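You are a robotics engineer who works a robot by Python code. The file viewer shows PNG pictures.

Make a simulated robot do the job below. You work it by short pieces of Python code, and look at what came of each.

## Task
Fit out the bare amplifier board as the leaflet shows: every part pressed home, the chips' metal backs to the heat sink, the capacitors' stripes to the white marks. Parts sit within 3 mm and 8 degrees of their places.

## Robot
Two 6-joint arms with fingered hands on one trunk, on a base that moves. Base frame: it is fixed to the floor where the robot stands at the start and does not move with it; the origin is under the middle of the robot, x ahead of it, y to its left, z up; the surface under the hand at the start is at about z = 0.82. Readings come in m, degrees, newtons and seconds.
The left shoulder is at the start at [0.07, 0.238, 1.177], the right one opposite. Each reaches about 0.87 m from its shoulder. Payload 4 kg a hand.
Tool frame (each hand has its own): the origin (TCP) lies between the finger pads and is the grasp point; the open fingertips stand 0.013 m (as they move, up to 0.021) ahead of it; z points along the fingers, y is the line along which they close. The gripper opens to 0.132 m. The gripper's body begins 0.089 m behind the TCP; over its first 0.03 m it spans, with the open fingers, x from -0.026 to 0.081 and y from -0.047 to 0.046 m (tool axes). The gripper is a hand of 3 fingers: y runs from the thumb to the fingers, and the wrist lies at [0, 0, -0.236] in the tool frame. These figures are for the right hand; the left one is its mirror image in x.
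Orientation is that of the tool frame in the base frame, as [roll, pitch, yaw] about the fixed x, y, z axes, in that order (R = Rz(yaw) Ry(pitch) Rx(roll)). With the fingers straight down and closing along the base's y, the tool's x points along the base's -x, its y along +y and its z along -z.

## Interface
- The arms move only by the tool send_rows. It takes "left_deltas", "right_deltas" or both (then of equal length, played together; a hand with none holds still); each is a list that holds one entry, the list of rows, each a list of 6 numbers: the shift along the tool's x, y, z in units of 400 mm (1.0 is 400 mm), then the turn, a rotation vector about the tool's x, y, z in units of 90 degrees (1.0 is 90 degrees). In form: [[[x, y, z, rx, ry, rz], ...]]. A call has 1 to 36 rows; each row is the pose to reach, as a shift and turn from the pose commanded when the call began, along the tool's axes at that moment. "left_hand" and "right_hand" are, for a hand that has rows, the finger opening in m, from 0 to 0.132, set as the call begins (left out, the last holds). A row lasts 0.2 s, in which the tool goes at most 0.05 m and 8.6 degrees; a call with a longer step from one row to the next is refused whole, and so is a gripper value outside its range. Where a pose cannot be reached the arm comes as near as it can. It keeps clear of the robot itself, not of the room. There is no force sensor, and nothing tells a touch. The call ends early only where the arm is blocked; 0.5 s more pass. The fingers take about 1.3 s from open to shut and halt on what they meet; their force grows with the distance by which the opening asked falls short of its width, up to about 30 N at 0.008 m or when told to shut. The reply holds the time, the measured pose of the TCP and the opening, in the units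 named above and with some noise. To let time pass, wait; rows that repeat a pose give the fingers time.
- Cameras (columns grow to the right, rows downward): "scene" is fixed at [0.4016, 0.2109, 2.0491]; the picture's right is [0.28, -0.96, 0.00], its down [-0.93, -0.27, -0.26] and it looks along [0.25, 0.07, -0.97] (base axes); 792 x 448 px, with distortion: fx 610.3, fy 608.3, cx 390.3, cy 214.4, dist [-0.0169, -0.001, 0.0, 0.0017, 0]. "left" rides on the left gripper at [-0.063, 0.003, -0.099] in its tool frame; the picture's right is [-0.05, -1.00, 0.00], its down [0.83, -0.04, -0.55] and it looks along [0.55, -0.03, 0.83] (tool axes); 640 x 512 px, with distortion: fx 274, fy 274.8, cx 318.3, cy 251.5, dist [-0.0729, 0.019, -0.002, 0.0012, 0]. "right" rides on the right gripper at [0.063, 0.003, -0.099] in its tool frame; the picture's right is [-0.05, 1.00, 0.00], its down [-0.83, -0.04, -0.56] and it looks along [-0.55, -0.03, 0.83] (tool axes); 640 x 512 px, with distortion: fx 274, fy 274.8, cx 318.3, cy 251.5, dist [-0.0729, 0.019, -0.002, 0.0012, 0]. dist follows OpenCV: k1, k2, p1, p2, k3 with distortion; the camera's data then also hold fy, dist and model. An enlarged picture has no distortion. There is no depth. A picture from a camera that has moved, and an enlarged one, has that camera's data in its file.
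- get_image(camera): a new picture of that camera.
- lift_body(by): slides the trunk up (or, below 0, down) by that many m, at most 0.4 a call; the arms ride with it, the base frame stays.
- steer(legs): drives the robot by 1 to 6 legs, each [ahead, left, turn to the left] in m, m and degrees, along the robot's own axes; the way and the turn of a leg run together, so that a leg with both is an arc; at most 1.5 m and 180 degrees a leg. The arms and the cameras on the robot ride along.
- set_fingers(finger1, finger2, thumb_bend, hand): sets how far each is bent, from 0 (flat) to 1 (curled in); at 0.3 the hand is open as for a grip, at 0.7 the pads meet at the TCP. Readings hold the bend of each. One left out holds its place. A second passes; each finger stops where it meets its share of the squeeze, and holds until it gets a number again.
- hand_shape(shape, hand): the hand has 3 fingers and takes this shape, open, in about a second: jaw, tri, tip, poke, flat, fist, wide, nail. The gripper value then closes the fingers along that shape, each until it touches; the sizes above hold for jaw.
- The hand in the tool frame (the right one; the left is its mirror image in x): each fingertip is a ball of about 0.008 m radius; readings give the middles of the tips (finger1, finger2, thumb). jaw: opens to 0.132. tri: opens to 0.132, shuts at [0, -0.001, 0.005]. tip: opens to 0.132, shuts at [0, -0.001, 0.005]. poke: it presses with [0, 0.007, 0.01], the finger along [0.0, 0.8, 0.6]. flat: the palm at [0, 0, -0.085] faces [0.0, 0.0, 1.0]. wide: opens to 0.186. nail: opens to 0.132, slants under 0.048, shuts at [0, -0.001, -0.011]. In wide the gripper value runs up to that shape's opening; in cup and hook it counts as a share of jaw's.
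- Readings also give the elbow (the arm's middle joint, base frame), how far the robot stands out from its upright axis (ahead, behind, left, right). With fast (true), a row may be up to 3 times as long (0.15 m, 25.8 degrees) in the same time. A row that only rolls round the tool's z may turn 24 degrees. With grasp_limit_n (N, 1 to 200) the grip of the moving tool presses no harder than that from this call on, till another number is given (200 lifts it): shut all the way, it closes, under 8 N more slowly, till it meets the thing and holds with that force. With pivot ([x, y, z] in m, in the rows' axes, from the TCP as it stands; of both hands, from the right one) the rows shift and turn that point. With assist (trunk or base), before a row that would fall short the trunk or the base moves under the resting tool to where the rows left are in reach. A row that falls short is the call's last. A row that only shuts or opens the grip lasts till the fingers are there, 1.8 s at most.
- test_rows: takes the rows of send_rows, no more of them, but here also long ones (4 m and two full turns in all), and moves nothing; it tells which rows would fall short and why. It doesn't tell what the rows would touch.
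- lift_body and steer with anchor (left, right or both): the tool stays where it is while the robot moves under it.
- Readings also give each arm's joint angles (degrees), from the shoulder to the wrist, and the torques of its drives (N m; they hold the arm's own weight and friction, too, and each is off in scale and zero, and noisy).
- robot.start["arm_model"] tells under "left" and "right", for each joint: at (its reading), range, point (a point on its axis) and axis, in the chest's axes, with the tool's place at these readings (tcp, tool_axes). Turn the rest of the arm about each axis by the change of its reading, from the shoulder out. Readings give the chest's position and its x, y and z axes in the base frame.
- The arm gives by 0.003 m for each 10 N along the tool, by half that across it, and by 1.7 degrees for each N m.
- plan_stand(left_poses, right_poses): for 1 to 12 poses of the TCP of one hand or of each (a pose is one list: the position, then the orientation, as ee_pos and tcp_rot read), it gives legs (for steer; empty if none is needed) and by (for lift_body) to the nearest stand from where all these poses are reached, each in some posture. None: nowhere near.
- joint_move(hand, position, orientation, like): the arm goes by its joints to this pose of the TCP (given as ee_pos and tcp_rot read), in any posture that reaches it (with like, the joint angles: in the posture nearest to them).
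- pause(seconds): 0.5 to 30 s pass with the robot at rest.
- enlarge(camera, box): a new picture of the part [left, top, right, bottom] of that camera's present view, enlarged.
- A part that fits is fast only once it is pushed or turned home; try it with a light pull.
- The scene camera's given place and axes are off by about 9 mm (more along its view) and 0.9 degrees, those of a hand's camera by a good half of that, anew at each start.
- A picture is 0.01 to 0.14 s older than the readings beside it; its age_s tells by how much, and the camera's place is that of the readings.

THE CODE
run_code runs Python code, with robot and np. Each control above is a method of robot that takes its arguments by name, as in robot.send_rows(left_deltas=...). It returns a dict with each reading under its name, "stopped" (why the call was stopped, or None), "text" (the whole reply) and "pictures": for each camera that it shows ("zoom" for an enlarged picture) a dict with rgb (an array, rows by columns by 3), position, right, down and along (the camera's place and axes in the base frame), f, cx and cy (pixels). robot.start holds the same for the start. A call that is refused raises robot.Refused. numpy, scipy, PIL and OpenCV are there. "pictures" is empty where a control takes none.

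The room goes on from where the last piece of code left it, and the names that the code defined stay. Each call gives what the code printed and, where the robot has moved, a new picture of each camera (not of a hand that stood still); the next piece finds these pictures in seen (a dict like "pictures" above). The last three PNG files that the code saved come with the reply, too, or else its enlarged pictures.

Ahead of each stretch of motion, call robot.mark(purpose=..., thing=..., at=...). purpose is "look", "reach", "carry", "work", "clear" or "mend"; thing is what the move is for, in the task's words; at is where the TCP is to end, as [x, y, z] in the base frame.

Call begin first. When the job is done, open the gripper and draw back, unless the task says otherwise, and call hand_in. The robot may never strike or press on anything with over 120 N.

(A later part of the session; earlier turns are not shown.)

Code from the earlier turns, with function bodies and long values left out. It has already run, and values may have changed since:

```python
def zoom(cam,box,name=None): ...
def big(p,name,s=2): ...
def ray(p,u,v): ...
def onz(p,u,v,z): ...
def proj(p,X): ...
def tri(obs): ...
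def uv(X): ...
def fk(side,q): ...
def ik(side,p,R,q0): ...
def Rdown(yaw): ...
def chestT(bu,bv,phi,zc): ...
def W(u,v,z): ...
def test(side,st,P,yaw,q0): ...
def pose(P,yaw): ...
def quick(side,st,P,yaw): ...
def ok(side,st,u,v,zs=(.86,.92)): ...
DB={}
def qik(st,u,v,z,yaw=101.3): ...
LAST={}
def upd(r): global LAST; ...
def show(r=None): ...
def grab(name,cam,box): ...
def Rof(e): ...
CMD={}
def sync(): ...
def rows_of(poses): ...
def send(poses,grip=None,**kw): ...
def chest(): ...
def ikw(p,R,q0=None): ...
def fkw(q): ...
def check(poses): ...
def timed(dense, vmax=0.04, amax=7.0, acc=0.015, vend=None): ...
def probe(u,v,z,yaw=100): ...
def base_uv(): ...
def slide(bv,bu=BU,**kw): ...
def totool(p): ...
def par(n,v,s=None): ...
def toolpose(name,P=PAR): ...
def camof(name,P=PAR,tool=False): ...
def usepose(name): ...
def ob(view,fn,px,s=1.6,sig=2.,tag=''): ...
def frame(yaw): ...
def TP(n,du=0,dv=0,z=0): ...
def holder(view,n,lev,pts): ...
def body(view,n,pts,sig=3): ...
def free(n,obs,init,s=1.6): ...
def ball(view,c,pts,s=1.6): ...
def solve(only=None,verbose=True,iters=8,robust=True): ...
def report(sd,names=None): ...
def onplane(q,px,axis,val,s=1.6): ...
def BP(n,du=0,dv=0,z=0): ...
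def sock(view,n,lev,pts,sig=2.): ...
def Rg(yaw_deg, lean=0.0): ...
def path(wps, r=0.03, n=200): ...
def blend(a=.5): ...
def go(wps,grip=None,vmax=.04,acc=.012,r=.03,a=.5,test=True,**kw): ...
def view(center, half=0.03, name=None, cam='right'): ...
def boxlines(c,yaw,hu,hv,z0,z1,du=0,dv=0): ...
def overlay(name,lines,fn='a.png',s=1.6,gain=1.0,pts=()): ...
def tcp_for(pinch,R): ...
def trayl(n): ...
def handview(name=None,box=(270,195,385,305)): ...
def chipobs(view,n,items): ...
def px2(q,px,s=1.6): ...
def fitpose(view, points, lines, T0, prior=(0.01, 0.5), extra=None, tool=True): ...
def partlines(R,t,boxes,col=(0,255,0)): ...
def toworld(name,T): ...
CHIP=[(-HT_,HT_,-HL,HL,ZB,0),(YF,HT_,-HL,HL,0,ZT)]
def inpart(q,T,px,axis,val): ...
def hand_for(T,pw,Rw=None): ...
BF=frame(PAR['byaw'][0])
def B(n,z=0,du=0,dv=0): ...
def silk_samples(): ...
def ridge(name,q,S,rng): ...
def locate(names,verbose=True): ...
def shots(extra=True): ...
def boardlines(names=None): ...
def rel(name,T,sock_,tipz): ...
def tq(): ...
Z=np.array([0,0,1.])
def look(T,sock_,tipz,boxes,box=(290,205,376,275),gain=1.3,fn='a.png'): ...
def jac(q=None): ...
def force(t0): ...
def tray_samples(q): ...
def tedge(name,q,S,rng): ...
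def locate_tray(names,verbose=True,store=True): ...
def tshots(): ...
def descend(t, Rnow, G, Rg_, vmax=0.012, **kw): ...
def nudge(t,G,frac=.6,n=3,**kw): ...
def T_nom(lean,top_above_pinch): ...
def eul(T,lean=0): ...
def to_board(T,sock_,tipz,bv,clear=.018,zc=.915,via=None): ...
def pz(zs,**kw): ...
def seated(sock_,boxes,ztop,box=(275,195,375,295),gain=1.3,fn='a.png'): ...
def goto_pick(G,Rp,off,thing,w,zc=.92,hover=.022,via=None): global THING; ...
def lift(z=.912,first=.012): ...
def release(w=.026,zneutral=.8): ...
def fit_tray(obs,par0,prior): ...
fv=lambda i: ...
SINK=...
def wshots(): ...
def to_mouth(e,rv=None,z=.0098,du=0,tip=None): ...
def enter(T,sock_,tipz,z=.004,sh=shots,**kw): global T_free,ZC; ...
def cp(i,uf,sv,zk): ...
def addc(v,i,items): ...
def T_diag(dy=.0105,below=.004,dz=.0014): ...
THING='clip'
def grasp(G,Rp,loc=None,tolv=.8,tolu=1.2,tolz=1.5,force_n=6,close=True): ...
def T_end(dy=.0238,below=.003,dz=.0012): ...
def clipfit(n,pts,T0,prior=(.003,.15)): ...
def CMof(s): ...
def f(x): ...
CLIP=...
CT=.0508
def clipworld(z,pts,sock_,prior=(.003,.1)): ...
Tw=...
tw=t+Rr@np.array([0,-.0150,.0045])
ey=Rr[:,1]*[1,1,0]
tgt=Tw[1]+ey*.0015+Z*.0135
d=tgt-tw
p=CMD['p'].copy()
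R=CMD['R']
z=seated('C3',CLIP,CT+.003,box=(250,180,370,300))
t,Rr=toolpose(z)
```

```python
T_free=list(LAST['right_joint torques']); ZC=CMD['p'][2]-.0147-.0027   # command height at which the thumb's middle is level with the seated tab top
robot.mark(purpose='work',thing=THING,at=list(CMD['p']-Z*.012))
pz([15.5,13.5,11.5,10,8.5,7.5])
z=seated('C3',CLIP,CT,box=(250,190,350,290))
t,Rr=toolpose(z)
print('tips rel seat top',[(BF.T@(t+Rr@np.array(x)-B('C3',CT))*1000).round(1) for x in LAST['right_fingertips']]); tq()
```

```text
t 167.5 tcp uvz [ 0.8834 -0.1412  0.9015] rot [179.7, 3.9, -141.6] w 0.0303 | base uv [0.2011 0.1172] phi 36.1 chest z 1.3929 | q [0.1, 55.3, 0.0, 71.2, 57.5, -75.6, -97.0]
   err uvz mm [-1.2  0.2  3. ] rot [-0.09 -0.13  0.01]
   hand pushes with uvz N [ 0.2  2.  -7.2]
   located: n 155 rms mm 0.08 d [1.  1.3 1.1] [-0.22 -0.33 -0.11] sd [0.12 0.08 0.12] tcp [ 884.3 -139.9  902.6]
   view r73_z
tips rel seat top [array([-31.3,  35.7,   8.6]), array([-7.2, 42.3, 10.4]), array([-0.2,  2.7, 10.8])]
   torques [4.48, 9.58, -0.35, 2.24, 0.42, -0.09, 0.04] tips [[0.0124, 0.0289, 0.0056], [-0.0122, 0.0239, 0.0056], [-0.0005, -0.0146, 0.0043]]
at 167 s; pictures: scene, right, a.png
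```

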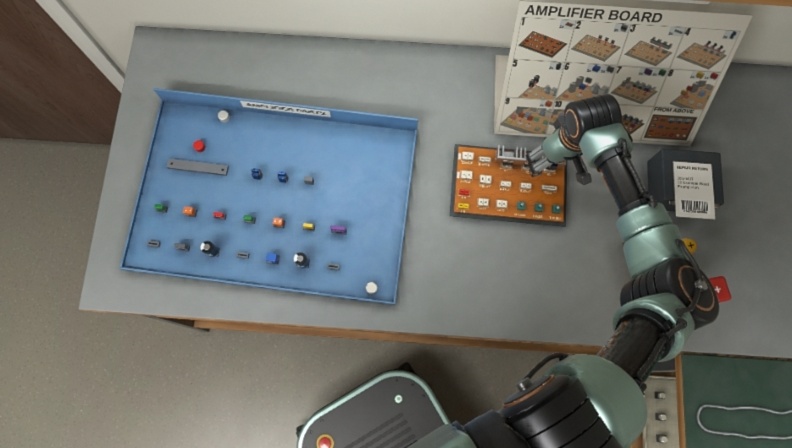

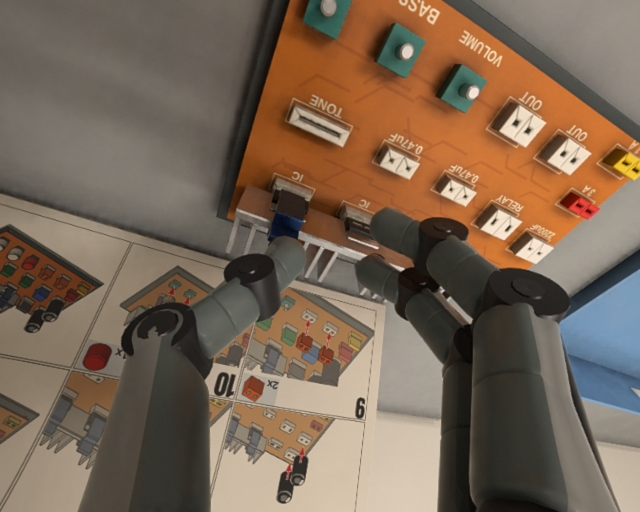

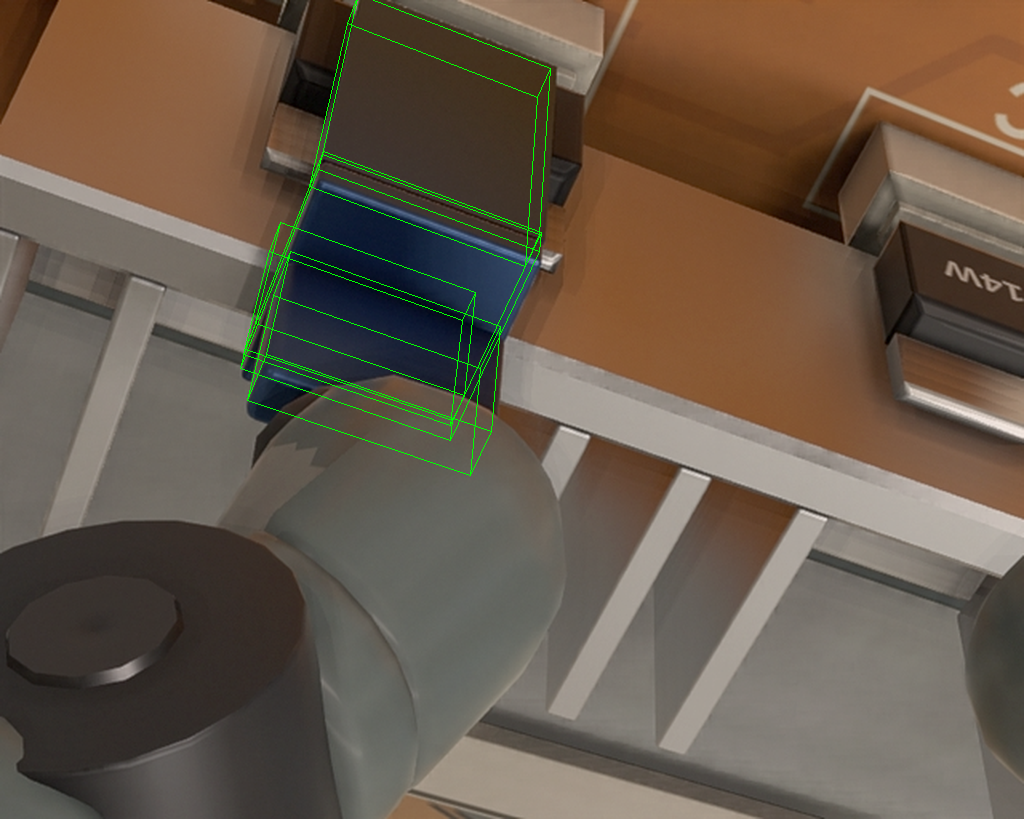

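```python
pz([6,4.5,3.8,3.8])
z=seated('C3',CLIP,CT,box=(250,190,350,290))
t,Rr=toolpose(z)
print('tips rel seat top',[(BF.T@(t+Rr@np.array(x)-B('C3',CT))*1000).round(1) for x in LAST['right_fingertips']]); tq()
```

```text
t 168.8 tcp uvz [ 0.8845 -0.14    0.8992] rot [179.9, 4.0, -141.6] w 0.0311 | base uv [0.201  0.1172] phi 36.2 chest z 1.3928 | q [0.2, 54.9, 0.0, 71.0, 56.9, -75.5, -97.1]
   err uvz mm [-0.1  1.4  4.4] rot [-0.23 -0.31 -0.  ]
   hand pushes with uvz N [  0.3   2.3 -11.2]
   located: n 148 rms mm 0.08 d [-0.3  0.7  1.6] [-0.27 -0.3  -0.06] sd [0.12 0.08 0.12] tcp [ 884.2 -139.4  900.8]
   view r74_z
tips rel seat top [array([-31.5,  36.2,   6.7]), array([-7.3, 42.9,  8.5]), array([-0.5,  2.2, 11.1])]
   torques [3.48, 7.95, -0.38, 1.46, 0.49, -0.14, 0.02] tips [[0.0124, 0.0289, 0.0056], [-0.0122, 0.0239, 0.0056], [0.0, -0.0155, 0.0023]]
at 169 s; pictures: scene, a.png
```

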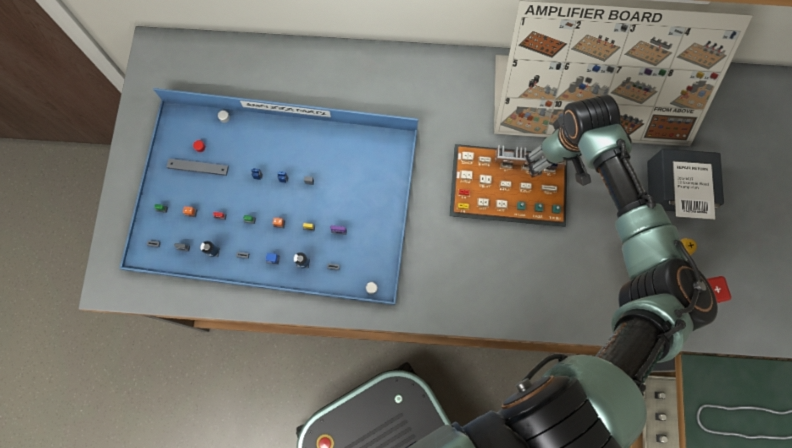

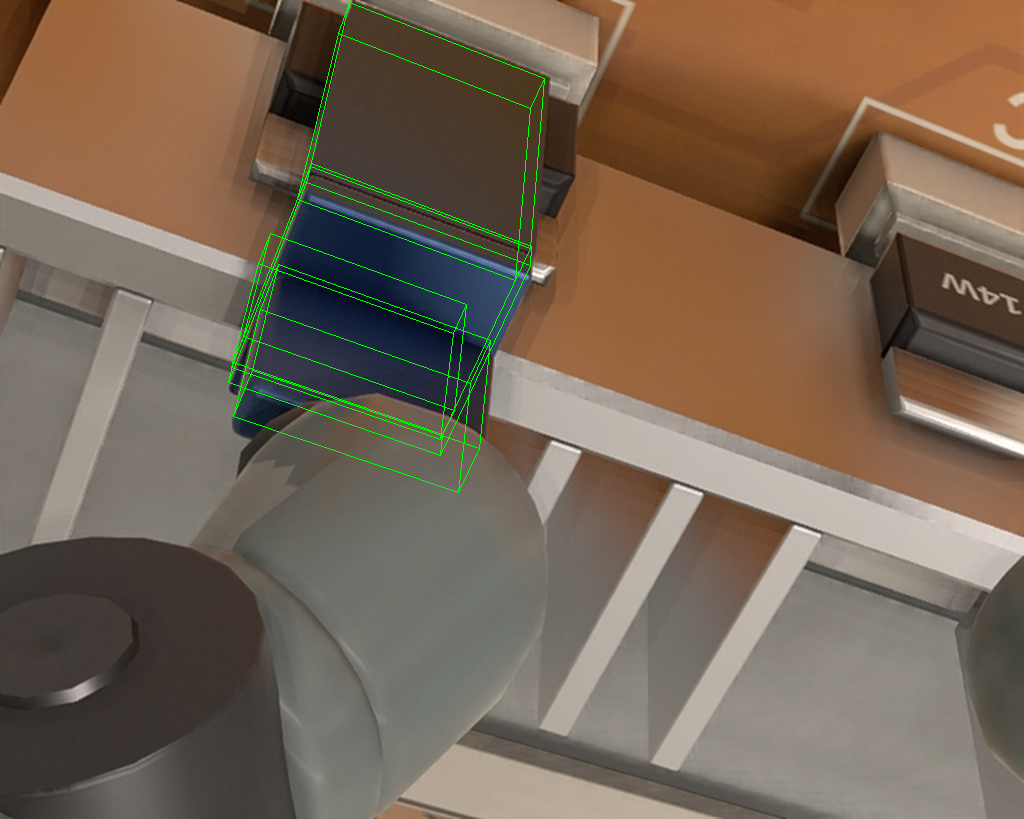

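```python
Tw=clipworld(z,{'t--':(253,385),'t+-':(232,432),'p--':(306,196),'p-+':(531,278),'f-':(349,6),'f+':(548,83)},'C3')
pz([2,0.5,0,0])
z=seated('C3',CLIP,CT,box=(250,190,350,290))
t,Rr=toolpose(z)
print('tips rel seat top',[(BF.T@(t+Rr@np.array(x)-B('C3',CT))*1000).round(1) for x in LAST['right_fingertips']]); tq()
```

```text
res [-0.6  0.1  0.5 -0.  -0.1 -0.2  0.3  0.1  0.7  0.1 -0.8 -0.1 -0.   0.   0.5 -0.1  0.2  0. ]
t mm [905.   22.6 888.9] sd [0.5 0.2 0.8] rot sd [0.2 0.4 0.6]
top rel seat [0.  0.1 1.4] rot [-0.2  1.2  0. ]
t 169.7 tcp uvz [ 0.8863 -0.1427  0.9008] rot [-179.4, 4.2, -141.6] w 0.027 | base uv [0.2011 0.1172] phi 36.1 chest z 1.3933 | q [0.4, 55.0, 0.0, 70.7, 56.6, -75.3, -97.3]
   err uvz mm [ 1.7 -1.3  9.8] rot [-0.76 -0.81 -0.05]
   hand pushes with uvz N [ -2.4   7.2 -21.2]
   located: n 147 rms mm 0.08 d [-0.8  0.3  1.7] [-0.09 -0.19  0.03] sd [0.12 0.08 0.12] tcp [ 885.5 -142.4  902.5]
   view r75_z
tips rel seat top [array([-30.1,  33.1,   8.1]), array([-6. , 39.8, 10. ]), array([-1.3,  2.6, 11.1])]
   torques [-0.2, 1.59, -0.23, 1.61, 1.72, -0.47, 0.13] tips [[0.0124, 0.0289, 0.0056], [-0.0122, 0.0239, 0.0056], [0.0005, -0.0114, 0.004]]
at 170 s; pictures: scene, right, a.png
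```

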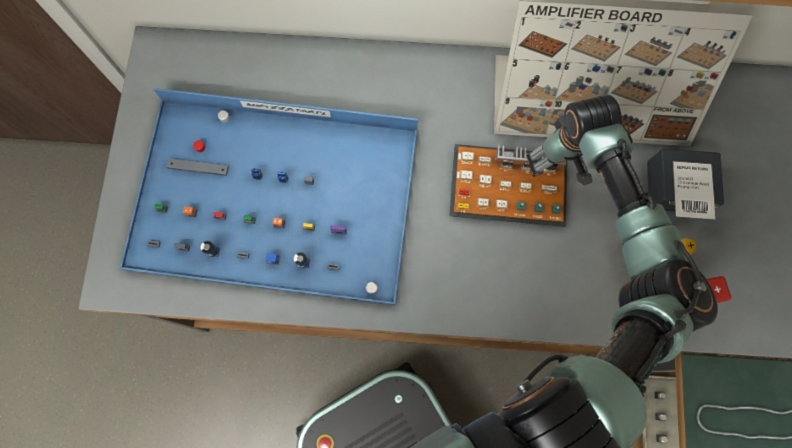

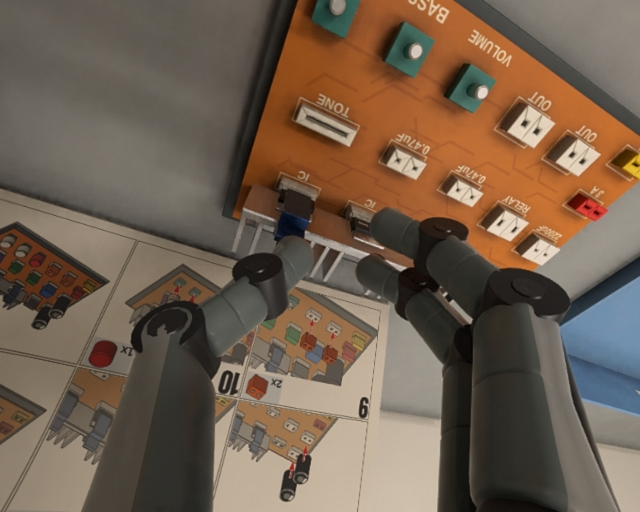

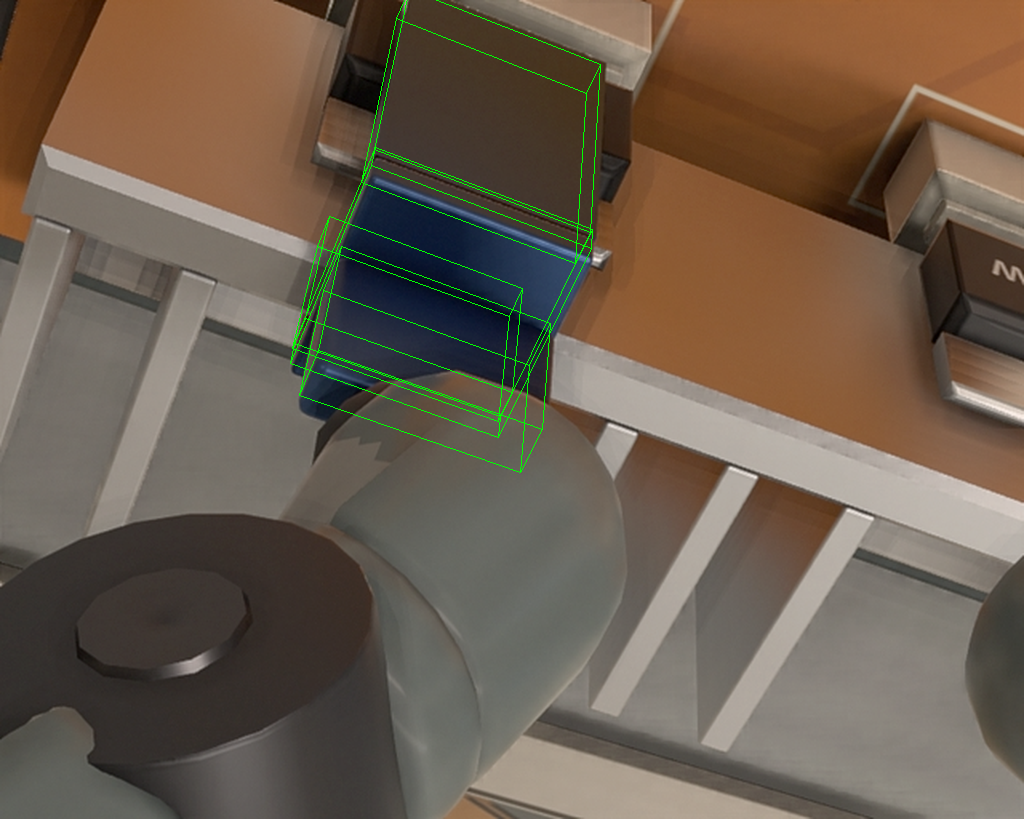

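```python
p=CMD['p']*[1,1,0]; R=CMD['R']; d=W(.0021,-.0181,0)
robot.mark(purpose='work',thing=THING,at=list(p+d+Z*(ZC+.001)))
go([(p+Z*(ZC+.015),R),(p+d+Z*(ZC+.015),R),(p+d+Z*(ZC+.0006),R)],vmax=.01,acc=.003,a=0,r=.004,test=False)
z=seated('C3',CLIP,CT+.001,box=(270,195,370,295))
t,Rr=toolpose(z)
print('tips rel seat top',[(BF.T@(t+Rr@np.array(x)-B('C3',CT))*1000).round(1) for x in LAST['right_fingertips']]); tq()
```

```text
t 171.8 tcp uvz [ 0.8858 -0.1615  0.8906] rot [179.4, 3.8, -141.7] w 0.0267 | base uv [0.2011 0.1172] phi 36.1 chest z 1.3933 | q [-0.3, 55.7, 0.0, 67.5, 59.1, -73.6, -100.3]
   err uvz mm [-0.9 -1.9 -1. ] rot [ 0.13  0.1  -0.07]
   located: n 92 rms mm 0.07 d [-0.5  2.   1. ] [-0.24 -0.11 -0.09] sd [0.13 0.13 0.16] tcp [ 885.3 -159.5  891.6]
   view r76_z
tips rel seat top [array([-30.4,  16.1,  -2.2]), array([-6.2, 22.7, -0.6]), array([ -1.7, -14.5,  -0.1])]
   torques [6.07, 11.17, -0.36, 3.09, 0.51, 0.36, -0.03] tips [[0.0124, 0.0289, 0.0056], [-0.0122, 0.0239, 0.0056], [0.0005, -0.0114, 0.004]]
at 172 s; pictures: scene, right, left, a.png
```

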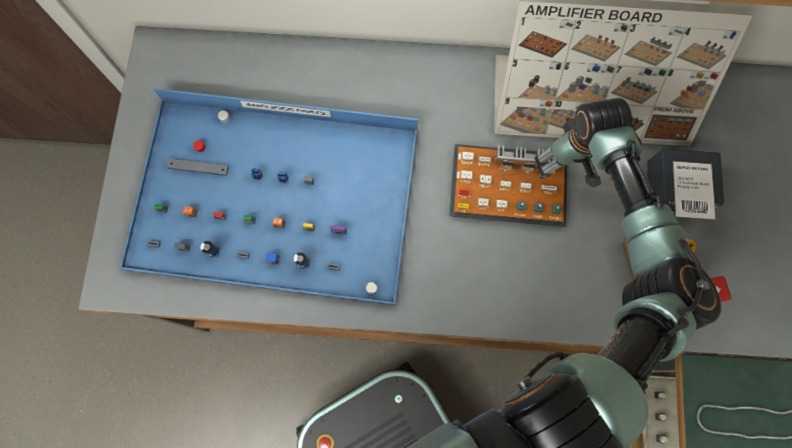

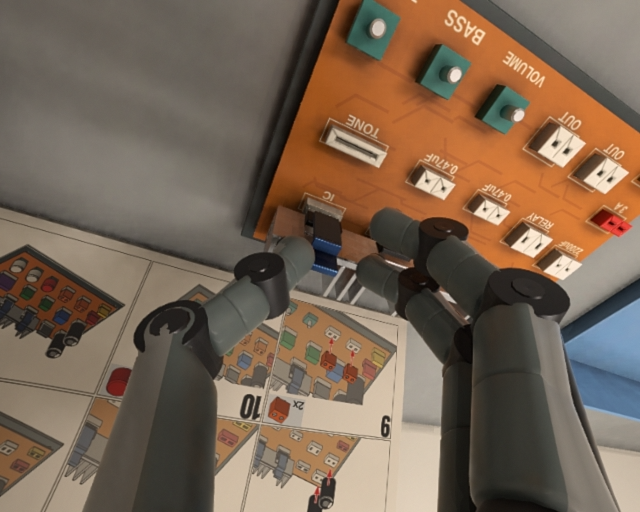

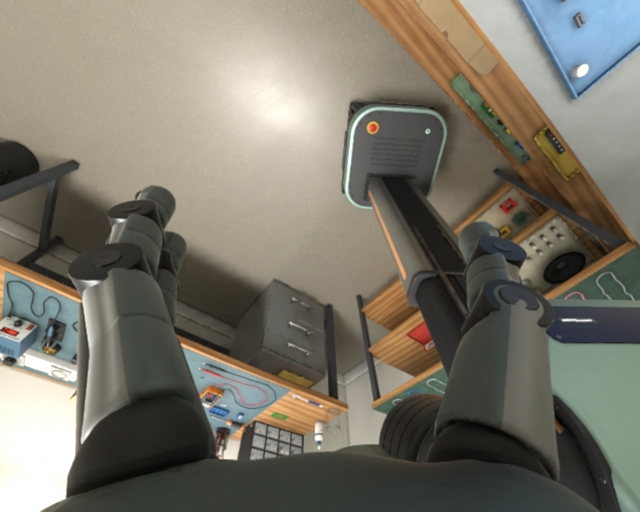

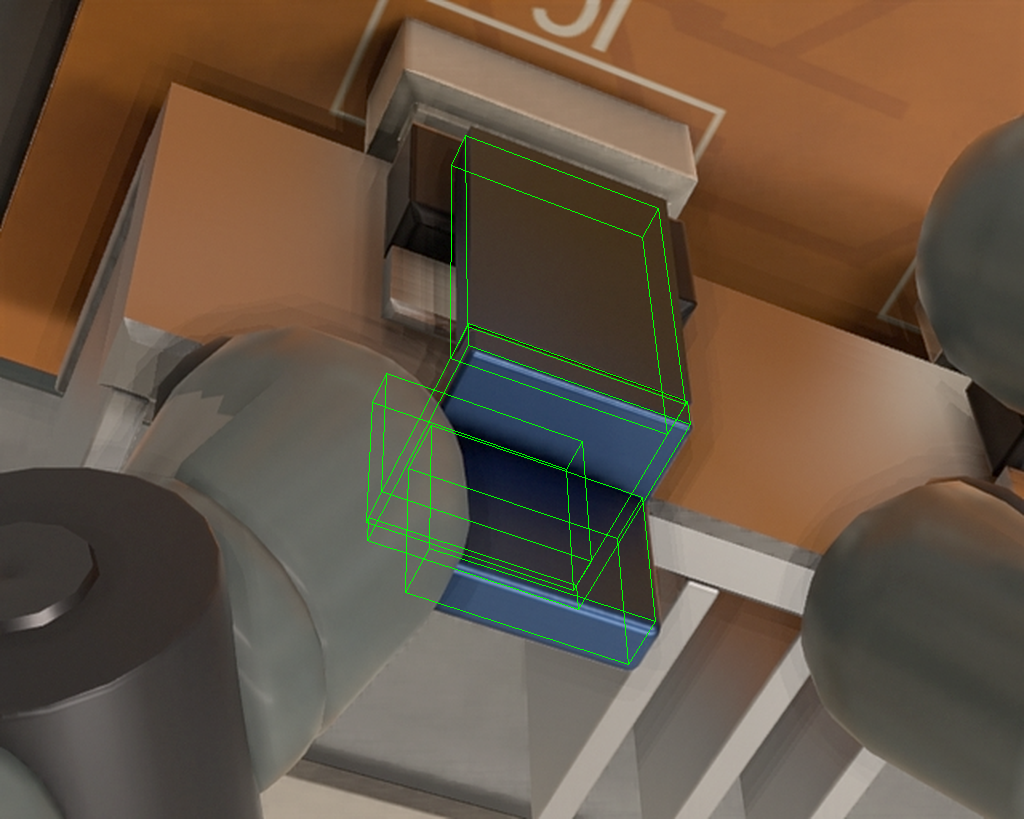

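```python
CMD_p=CMD['p'].copy(); R=CMD['R']
send([(CMD_p+W(.0012,.0005,0),R)]*2)
upd(robot.set_fingers(finger2=.70,thumb_bend=.70,hand='right')); show(); tq()
T_free=list(LAST['right_joint torques']); ZC=CMD['p'][2]
pz([1.5,3,4,4])
z=seated('C3',CLIP,CT+.0012,box=(270,195,370,295))
t,Rr=toolpose(z)
print('tips rel seat top',[(BF.T@(t+Rr@np.array(x)-B('C3',CT))*1000).round(1) for x in LAST['right_fingertips']]); tq()
```

```text
t 172.3 tcp uvz [ 0.8871 -0.1585  0.8898] rot [179.3, 3.8, -141.7] w 0.027 | base uv [0.2011 0.1172] phi 36.1 chest z 1.3933 | q [0.4, 55.3, 0.0, 67.0, 58.7, -73.9, -100.6]
   err uvz mm [-0.8  0.6 -1.8] rot [ 0.22  0.14 -0.06]
t 173.7 tcp uvz [ 0.886  -0.158   0.8909] rot [179.3, 3.8, -141.7] w 0.0275 | base uv [0.201  0.1173] phi 36.2 chest z 1.3925 | q [0.3, 55.3, 0.0, 67.2, 58.8, -73.9, -100.5]
   torques [5.94, 13.12, -0.25, 3.37, 0.12, 0.26, 0.13] tips [[0.0124, 0.0289, 0.0056], [-0.0119, 0.0125, 0.0065], [-0.0004, -0.0107, 0.0042]]
t 174.7 tcp uvz [ 0.8863 -0.1571  0.8951] rot [179.3, 3.8, -141.6] w 0.0242 | base uv [0.2011 0.1173] phi 36.2 chest z 1.394 | q [-0.2, 56.0, 0.0, 68.1, 59.4, -74.1, -99.9]
   err uvz mm [-1.6  2.  -0.5] rot [0.22 0.14 0.04]
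   hand pushes with uvz N [-1.3 -0.9  0.6]
   located: n 110 rms mm 0.08 d [0.5 1.  0.9] [-0.2  -0.17 -0.1 ] sd [0.13 0.09 0.15] tcp [ 886.8 -156.1  896. ]
   view r77_z
tips rel seat top [array([-29. ,  19.5,   2.3]), array([-0.7, 18.3,  1.3]), array([-1.6, -7.7,  4.8])]
   torques [5.39, 13.44, -0.25, 2.91, 0.06, -0.07, 0.09] tips [[0.0124, 0.0289, 0.0056], [-0.0121, 0.015, 0.0082], [0.0002, -0.0078, 0.0037]]
at 175 s; pictures: scene, right, a.png
```

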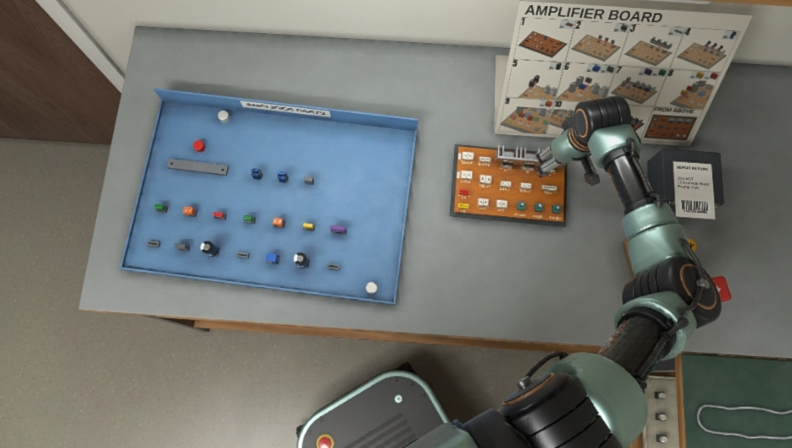

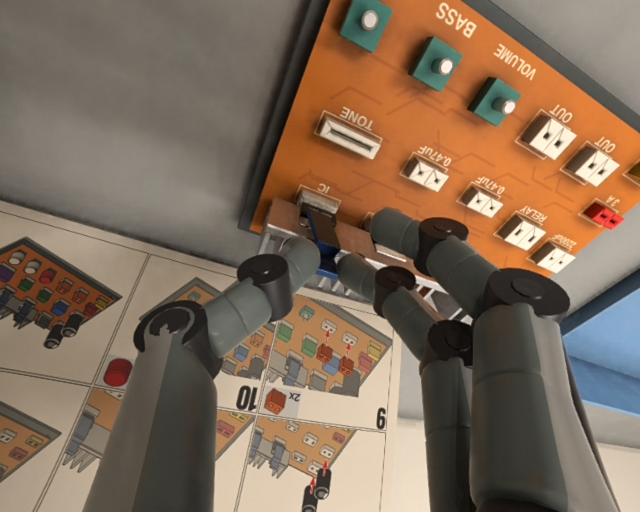

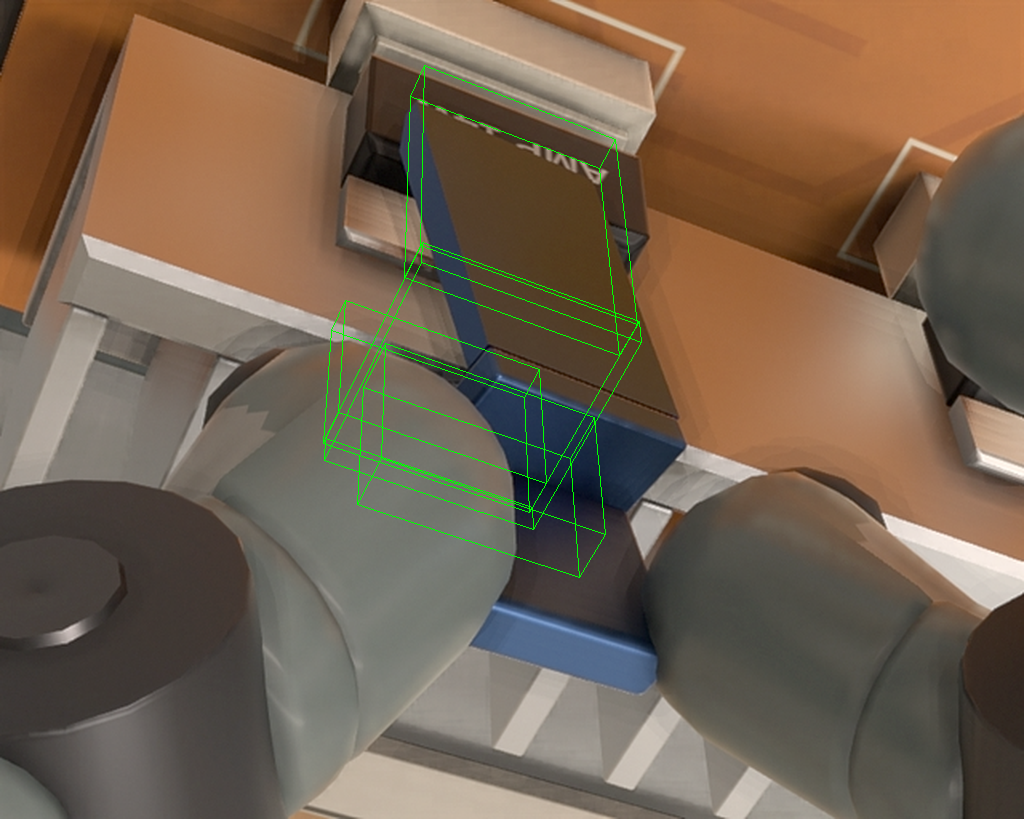

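```python
robot.mark(purpose='mend',thing=THING,at=list(CMD['p']+Z*.02))
upd(robot.set_fingers(finger2=.71,thumb_bend=.68,hand='right')); show(); tq(); print(LAST['right_bend'])
z=seated('C3',CLIP,CT+.0012,box=(270,195,370,295))
t,Rr=toolpose(z)
print('tips rel seat top',[(BF.T@(t+Rr@np.array(x)-B('C3',CT))*1000).round(1) for x in LAST['right_fingertips']])
```

```text
t 175.9 tcp uvz [ 0.8857 -0.1573  0.8951] rot [179.3, 3.8, -141.7] w 0.0268 | base uv [0.2011 0.1172] phi 36.1 chest z 1.394 | q [-0.2, 56.0, 0.0, 68.1, 59.4, -74.1, -99.9]
   torques [5.49, 13.68, -0.31, 2.8, -0.09, -0.03, 0.05] tips [[0.0124, 0.0289, 0.0056], [-0.0117, 0.002, 0.0027], [-0.0003, -0.01, 0.0039]]
[0.57, 0.73, 0.68]
   located: n 109 rms mm 0.07 d [0.5 0.9 1. ] [-0.19 -0.14 -0.04] sd [0.13 0.09 0.15] tcp [ 886.3 -156.4  896.1]
   view r78_z
tips rel seat top [array([-29.4,  19.2,   2.4]), array([4. , 6. , 6.7]), array([-0.6, -9.8,  4.6])]
at 176 s; pictures: scene, a.png
```

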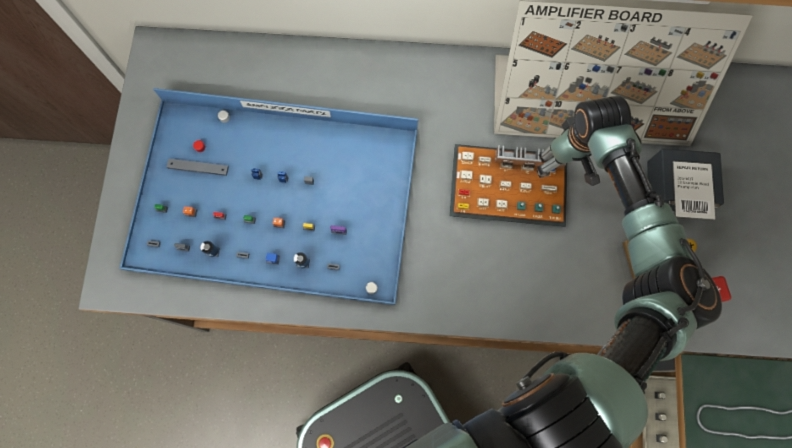

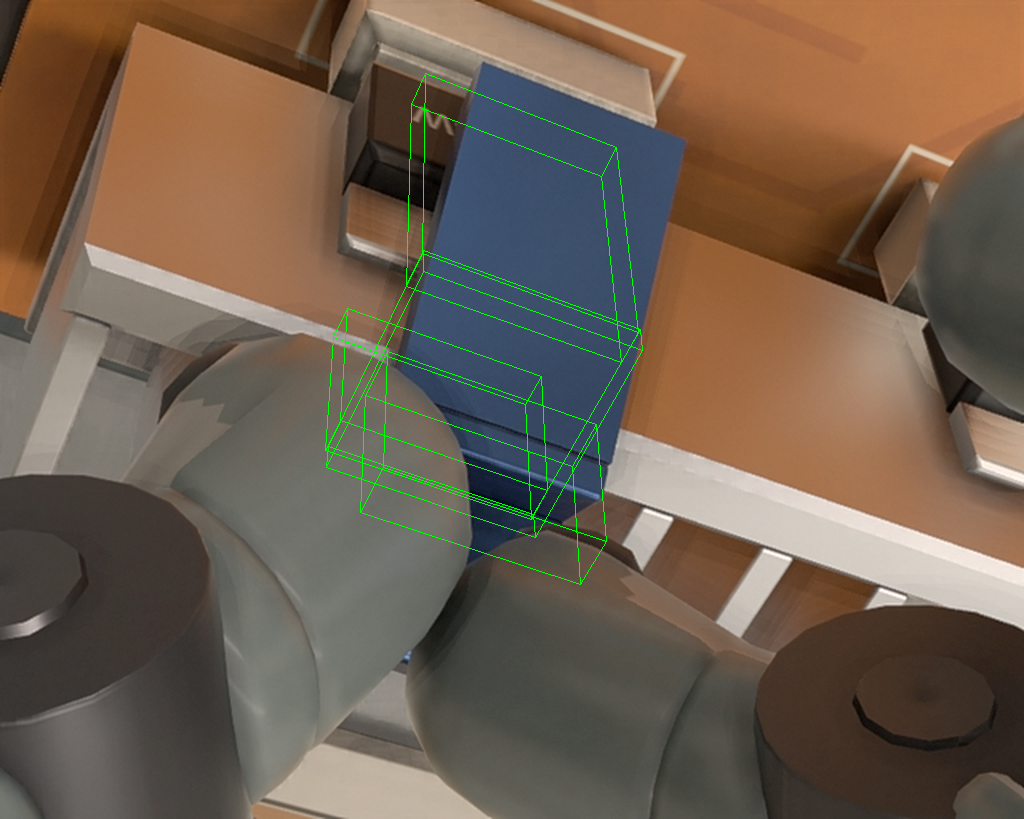

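```python
Tw=clipworld(z,{'p-+':(600,497),'l+':(609,464),'f-':(482,64),'f+':(686,142)},'C3',prior=(.006,.5))
overlay(z,partlines(*Tw,CLIP),'a.png',gain=1.5)
print('tips in clip',[(Tw[0].T@(t+Rr@np.array(x)-Tw[1])*1000).round(1) for x in LAST['right_fingertips']])
for nm,X in [('back leg foot',[.0067,0,-.0255]),('bridge under',[0,0,-.0132]),('front foot',[-.006,0,-.0352])]: print(nm,(BF.T@(Tw[0]@X+Tw[1]-B('C3'))*1000).round(1))
n=view(B('C3',.045),.03,cam='scene'); big(DB[n],'b.png',1.5)
```

```text
res [ 0.1  0.7  0.  -0.8 -0.3 -0.2  0.2  0.4  2.   0.5 -0.2 -0.2  1.2  0.1]
t mm [917.3  25.7 886.6] sd [1.1 0.9 1.8] rot sd [1.3 1.6 1.5]
top rel seat [12.7  0.7 -1. ] rot [ 2.4 34.9  2.4]
tips in clip [array([-35.5,  19.8, -21.9]), array([-11.2,   5.9,   1.2]), array([-14.6,  -9.8,  -2.8])]
back leg foot [ 3.5  1.8 25.1]
bridge under [ 5.1  1.1 39. ]
front foot [-12.4   1.4  24.4]
at 176 s; pictures: a.png, b.png
```

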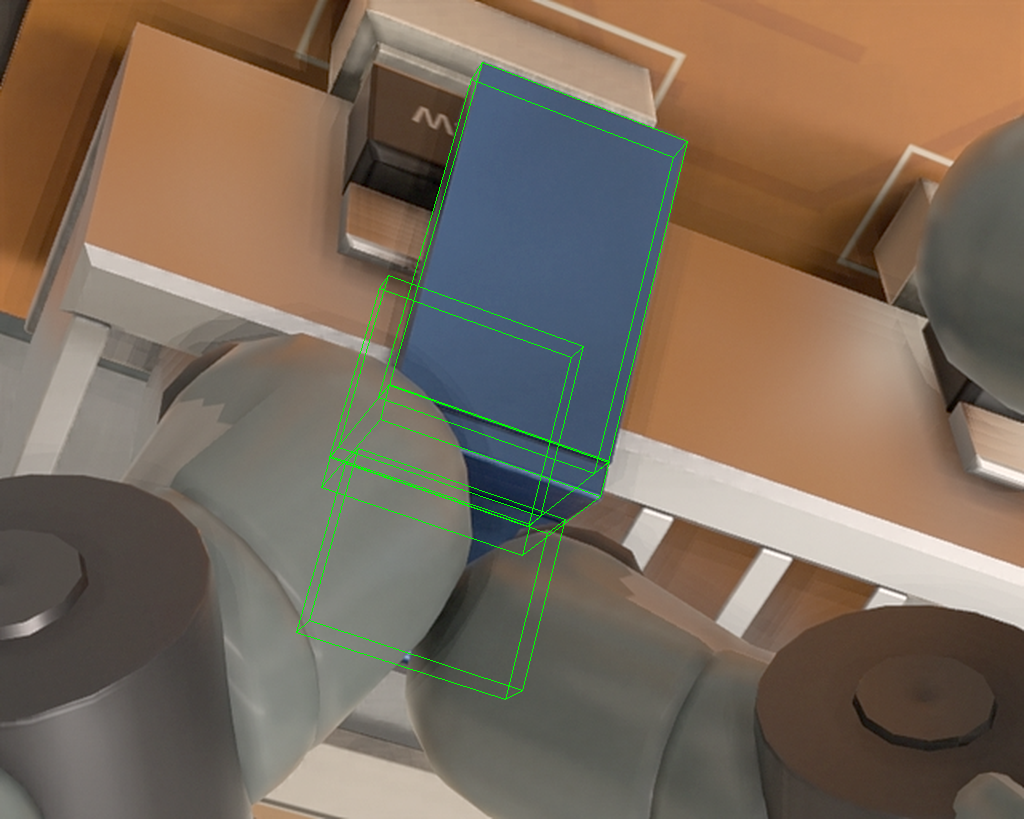

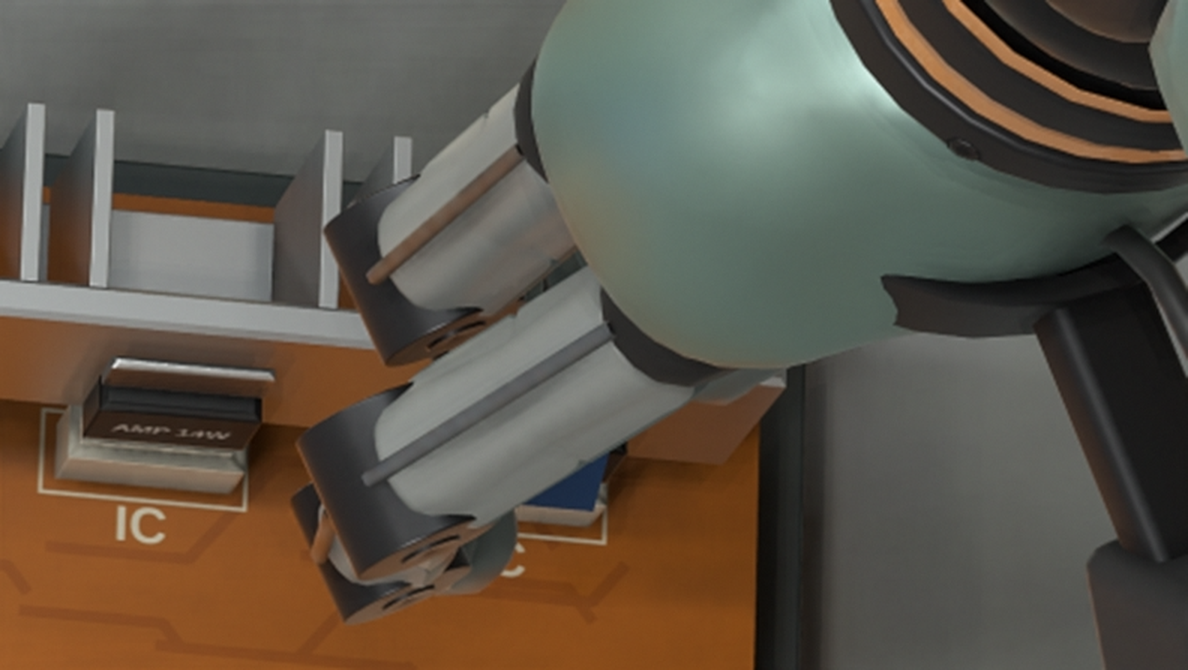

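```python
print(CHIP,SINK)
upd(robot.set_fingers(finger2=.635,thumb_bend=.645,hand='right')); show(); tq(); print(LAST['right_bend'])
z=seated('C3',CLIP,CT+.0012,box=(270,195,370,295))
t,Rr=toolpose(z)
print('tips rel seat top',[(BF.T@(t+Rr@np.array(x)-B('C3',CT))*1000).round(1) for x in LAST['right_fingertips']])
```

```text
[(np.float64(-0.002250852449049047), np.float64(0.002250852449049047), np.float64(-0.009844276569507914), np.float64(0.009844276569507914), np.float64(-0.010333393985893141), 0), (np.float64(0.0005999118542083352), np.float64(0.002250852449049047), np.float64(-0.009844276569507914), np.float64(0.009844276569507914), 0, np.float64(0.006749188826879783))] [(-0.014, -0.0095, -0.07, 0.07, -0.028, 0), (-0.0095, 0.014, np.float64(-0.0690772756855855), np.float64(-0.06747727568558551), -0.028, 0), (-0.0095, 0.014, np.float64(0.06747727568558551), np.float64(0.0690772756855855), -0.028, 0), (-0.0095, 0.014, np.float64(-0.014861653315277562), np.float64(-0.013261653315277561), 0, 0), (-0.0095, 0.014, np.float64(0.013261653315277561), np.float64(0.014861653315277562), 0, 0), (-0.0095, 0.014, np.float64(-0.023397551723644137), np.float64(-0.02179755172364414), 0, 0), (-0.0095, 0.014, np.float64(0.02179755172364414), np.float64(0.023397551723644137), 0, 0), (-0.0095, 0.014, np.float64(-0.03197708700631778), np.float64(-0.030377087006317784), 0, 0), (-0.0095, 0.014, np.float64(0.030377087006317784), np.float64(0.03197708700631778), 0, 0), (-0.0095, 0.014, np.float64(-0.05994487446260863), np.float64(-0.05834487446260862), 0, 0), (-0.0095, 0.014, np.float64(0.05834487446260862), np.float64(0.05994487446260863), 0, 0)]
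t 176.9 tcp uvz [ 0.886  -0.1574  0.8951] rot [179.3, 3.8, -141.7] w 0.0347 | base uv [0.2011 0.1172] phi 36.1 chest z 1.394 | q [-0.2, 56.0, 0.0, 68.1, 59.4, -74.1, -99.9]
   torques [6.21, 12.64, -0.4, 2.63, -0.05, -0.07, 0.07] tips [[0.0124, 0.0289, 0.0056], [-0.0123, 0.0183, 0.0049], [-0.0003, -0.0195, 0.0035]]
[0.57, 0.64, 0.64]
   located: n 109 rms mm 0.08 d [0.4 0.9 1. ] [-0.22 -0.15 -0.03] sd [0.13 0.09 0.15] tcp [ 886.5 -156.5  896.1]
   view r80_z
tips rel seat top [array([-29.3,  19.2,   2.4]), array([-2.5, 20.9,  4.6]), array([  3.9, -18.3,   4.9])]
at 177 s; pictures: scene, right, a.png
```

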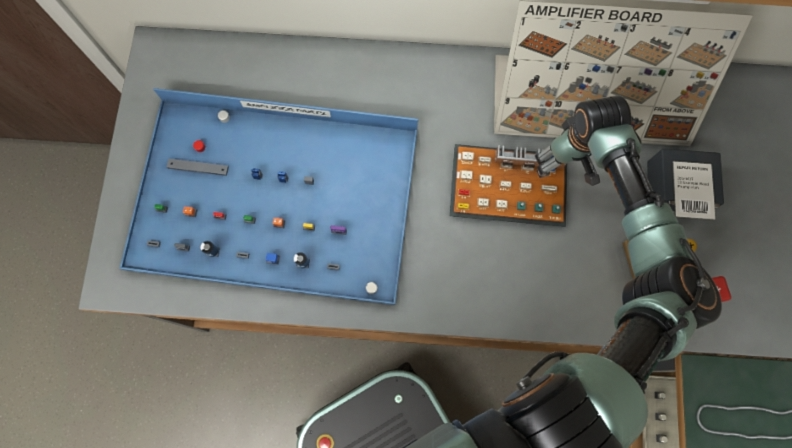

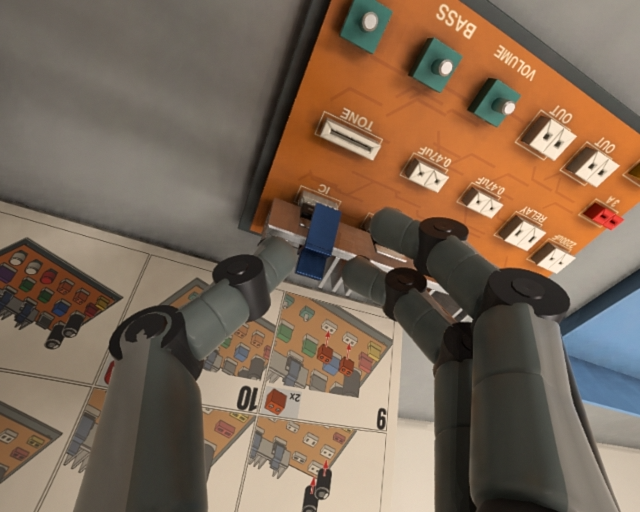

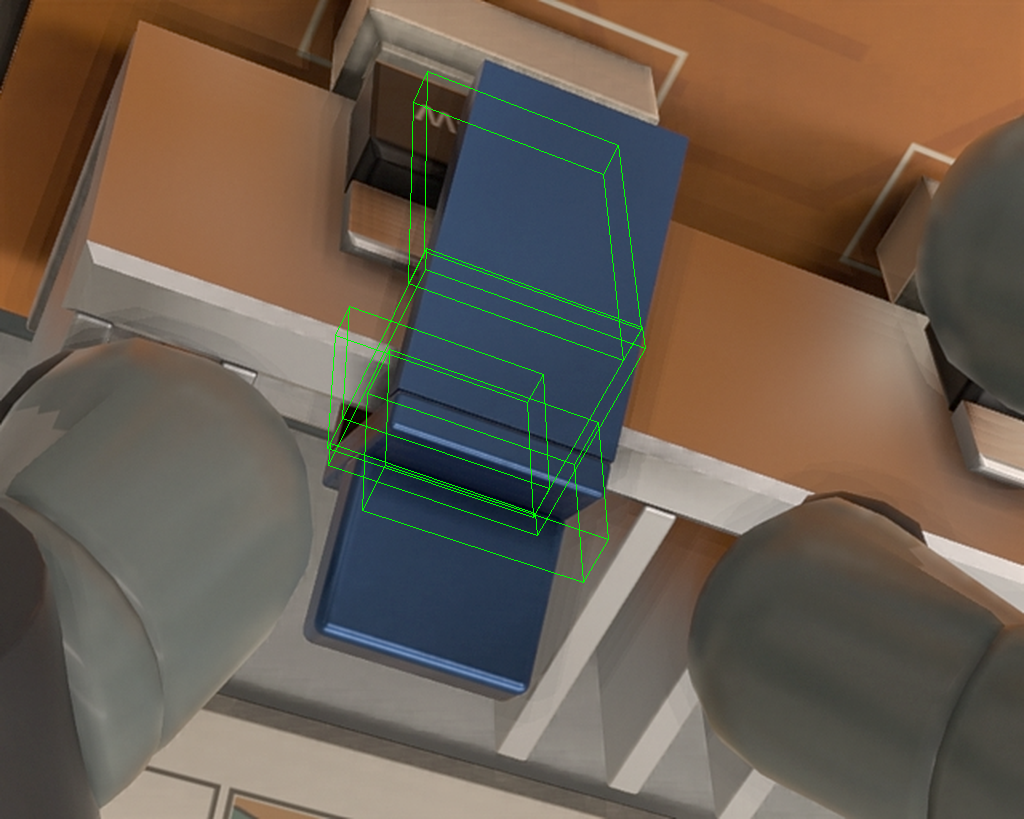

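```python
Tw=clipworld(z,{'t--':(320,626),'t-+':(527,690),'t+-':(303,634),'p--':(391,425),'p-+':(602,494),'l-':(397,390),'l+':(611,463),'f-':(485,61),'f+':(689,137)},'C3',prior=(.01,.6))
for nm,X in [('back leg foot',[.0067,0,-.0255]),('bridge under',[0,0,-.0132]),('front foot',[-.006,0,-.0352]),('tab top back',[.0017,0,0])]: print(nm,(BF.T@(Tw[0]@X+Tw[1]-B('C3'))*1000).round(1))
overlay(z,partlines(*Tw,CLIP),'a.png',gain=1.5)
```

```text
res [-0.8 -1.5  0.4 -0.9  0.5 -0.7 -1.8  0.5  1.8  2.7  0.1 -0.5  1.6  0.  -0.8 -0.4 -0.9  0.6  1.3  0.4 -0.2 -0.2  1.   0. ]
t mm [917.8  26.4 885.9] sd [0.3 0.2 0.4] rot sd [0.5 0.6 0.7]
top rel seat [13.3  1.2 -1.7] rot [ 0.4 36.6  0.9]
back leg foot [ 3.4  1.4 24.7]
bridge under [ 5.4  1.3 38.5]
front foot [-12.5   1.2  24.4]
tab top back [14.6  1.3 48.1]
at 177 s; pictures: a.png
```

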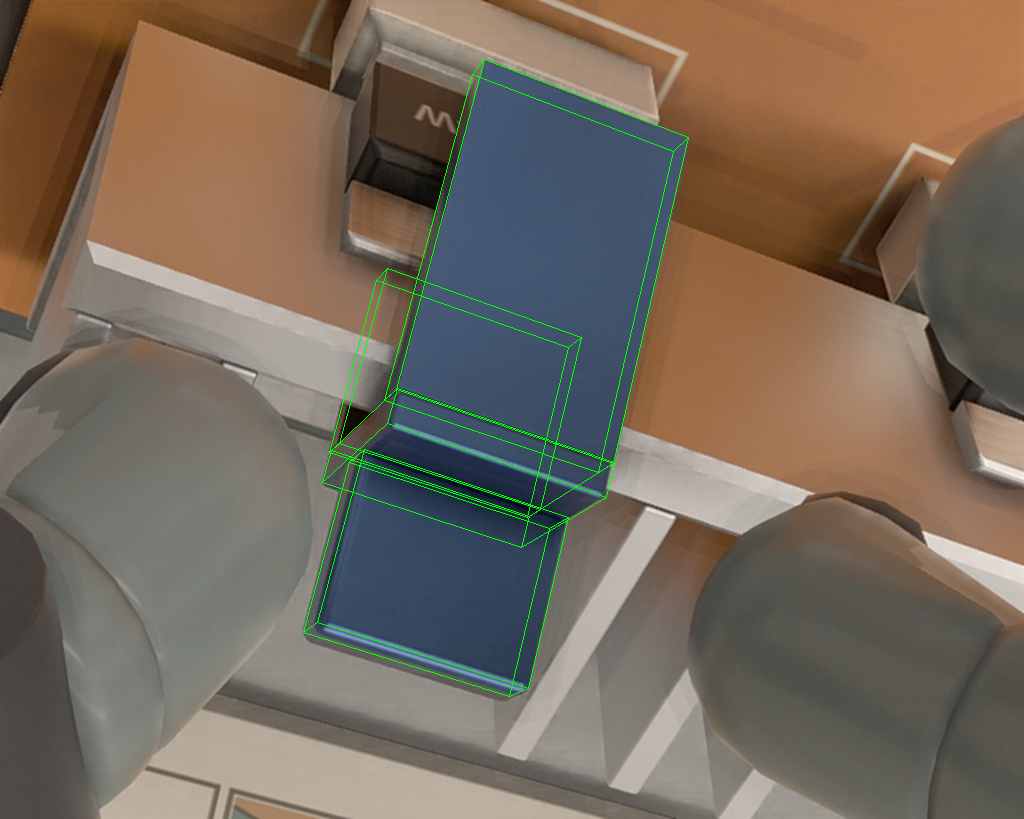

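```python
def thumbpath(pts,z0,sock_='C3',**kw):
    t,Rr=toolpose(z0); th=t+Rr@np.array(LAST['right_fingertips'][2]); p=CMD['p'].copy(); R=CMD['R']
    wps=[(p+(B(sock_,CT)+BF@(np.array(x)/1000)-th),R) for x in pts]
    robot.mark(purpose=kw.pop('purpose','mend'),thing=THING,at=list(wps[-1][0])); go(wps,test=False,a=0,**kw)
thumbpath([(25.5,-17,2),(25.5,1,0),(17,1,.5),(10.5,1,2.5)],z,vmax=.012,acc=.003,r=.006)
z=seated('C3',CLIP,CT+.0028,box=(235,165,355,285))
t,Rr=toolpose(z)
print('tips rel seat top',[(BF.T@(t+Rr@np.array(x)-B('C3',CT))*1000).round(1) for x in LAST['right_fingertips']]); tq()
```

```text
t 179.0 tcp uvz [ 0.8935 -0.139   0.8946] rot [179.3, 3.8, -141.7] w 0.0341 | base uv [0.2011 0.1172] phi 36.1 chest z 1.394 | q [3.9, 52.8, 0.0, 67.0, 55.1, -76.4, -99.8]
   err uvz mm [-1.   0.8  1.4] rot [ 0.22  0.14 -0.06]
   located: n 137 rms mm 0.08 d [0.3 1.2 0.2] [-0.24 -0.23 -0.07] sd [0.1  0.08 0.13] tcp [ 893.8 -137.7  894.8]
   view r81_z
tips rel seat top [array([-21.9,  37.9,   1. ]), array([ 4.7, 40.4,  3.4]), array([11.2,  0.4,  3.6])]
   torques [6.18, 13.05, -0.25, 3.37, 0.05, -0.02, 0.07] tips [[0.0124, 0.0289, 0.0056], [-0.0125, 0.0191, 0.0048], [-0.0003, -0.0195, 0.0035]]
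at 179 s; pictures: scene, right, a.png
```

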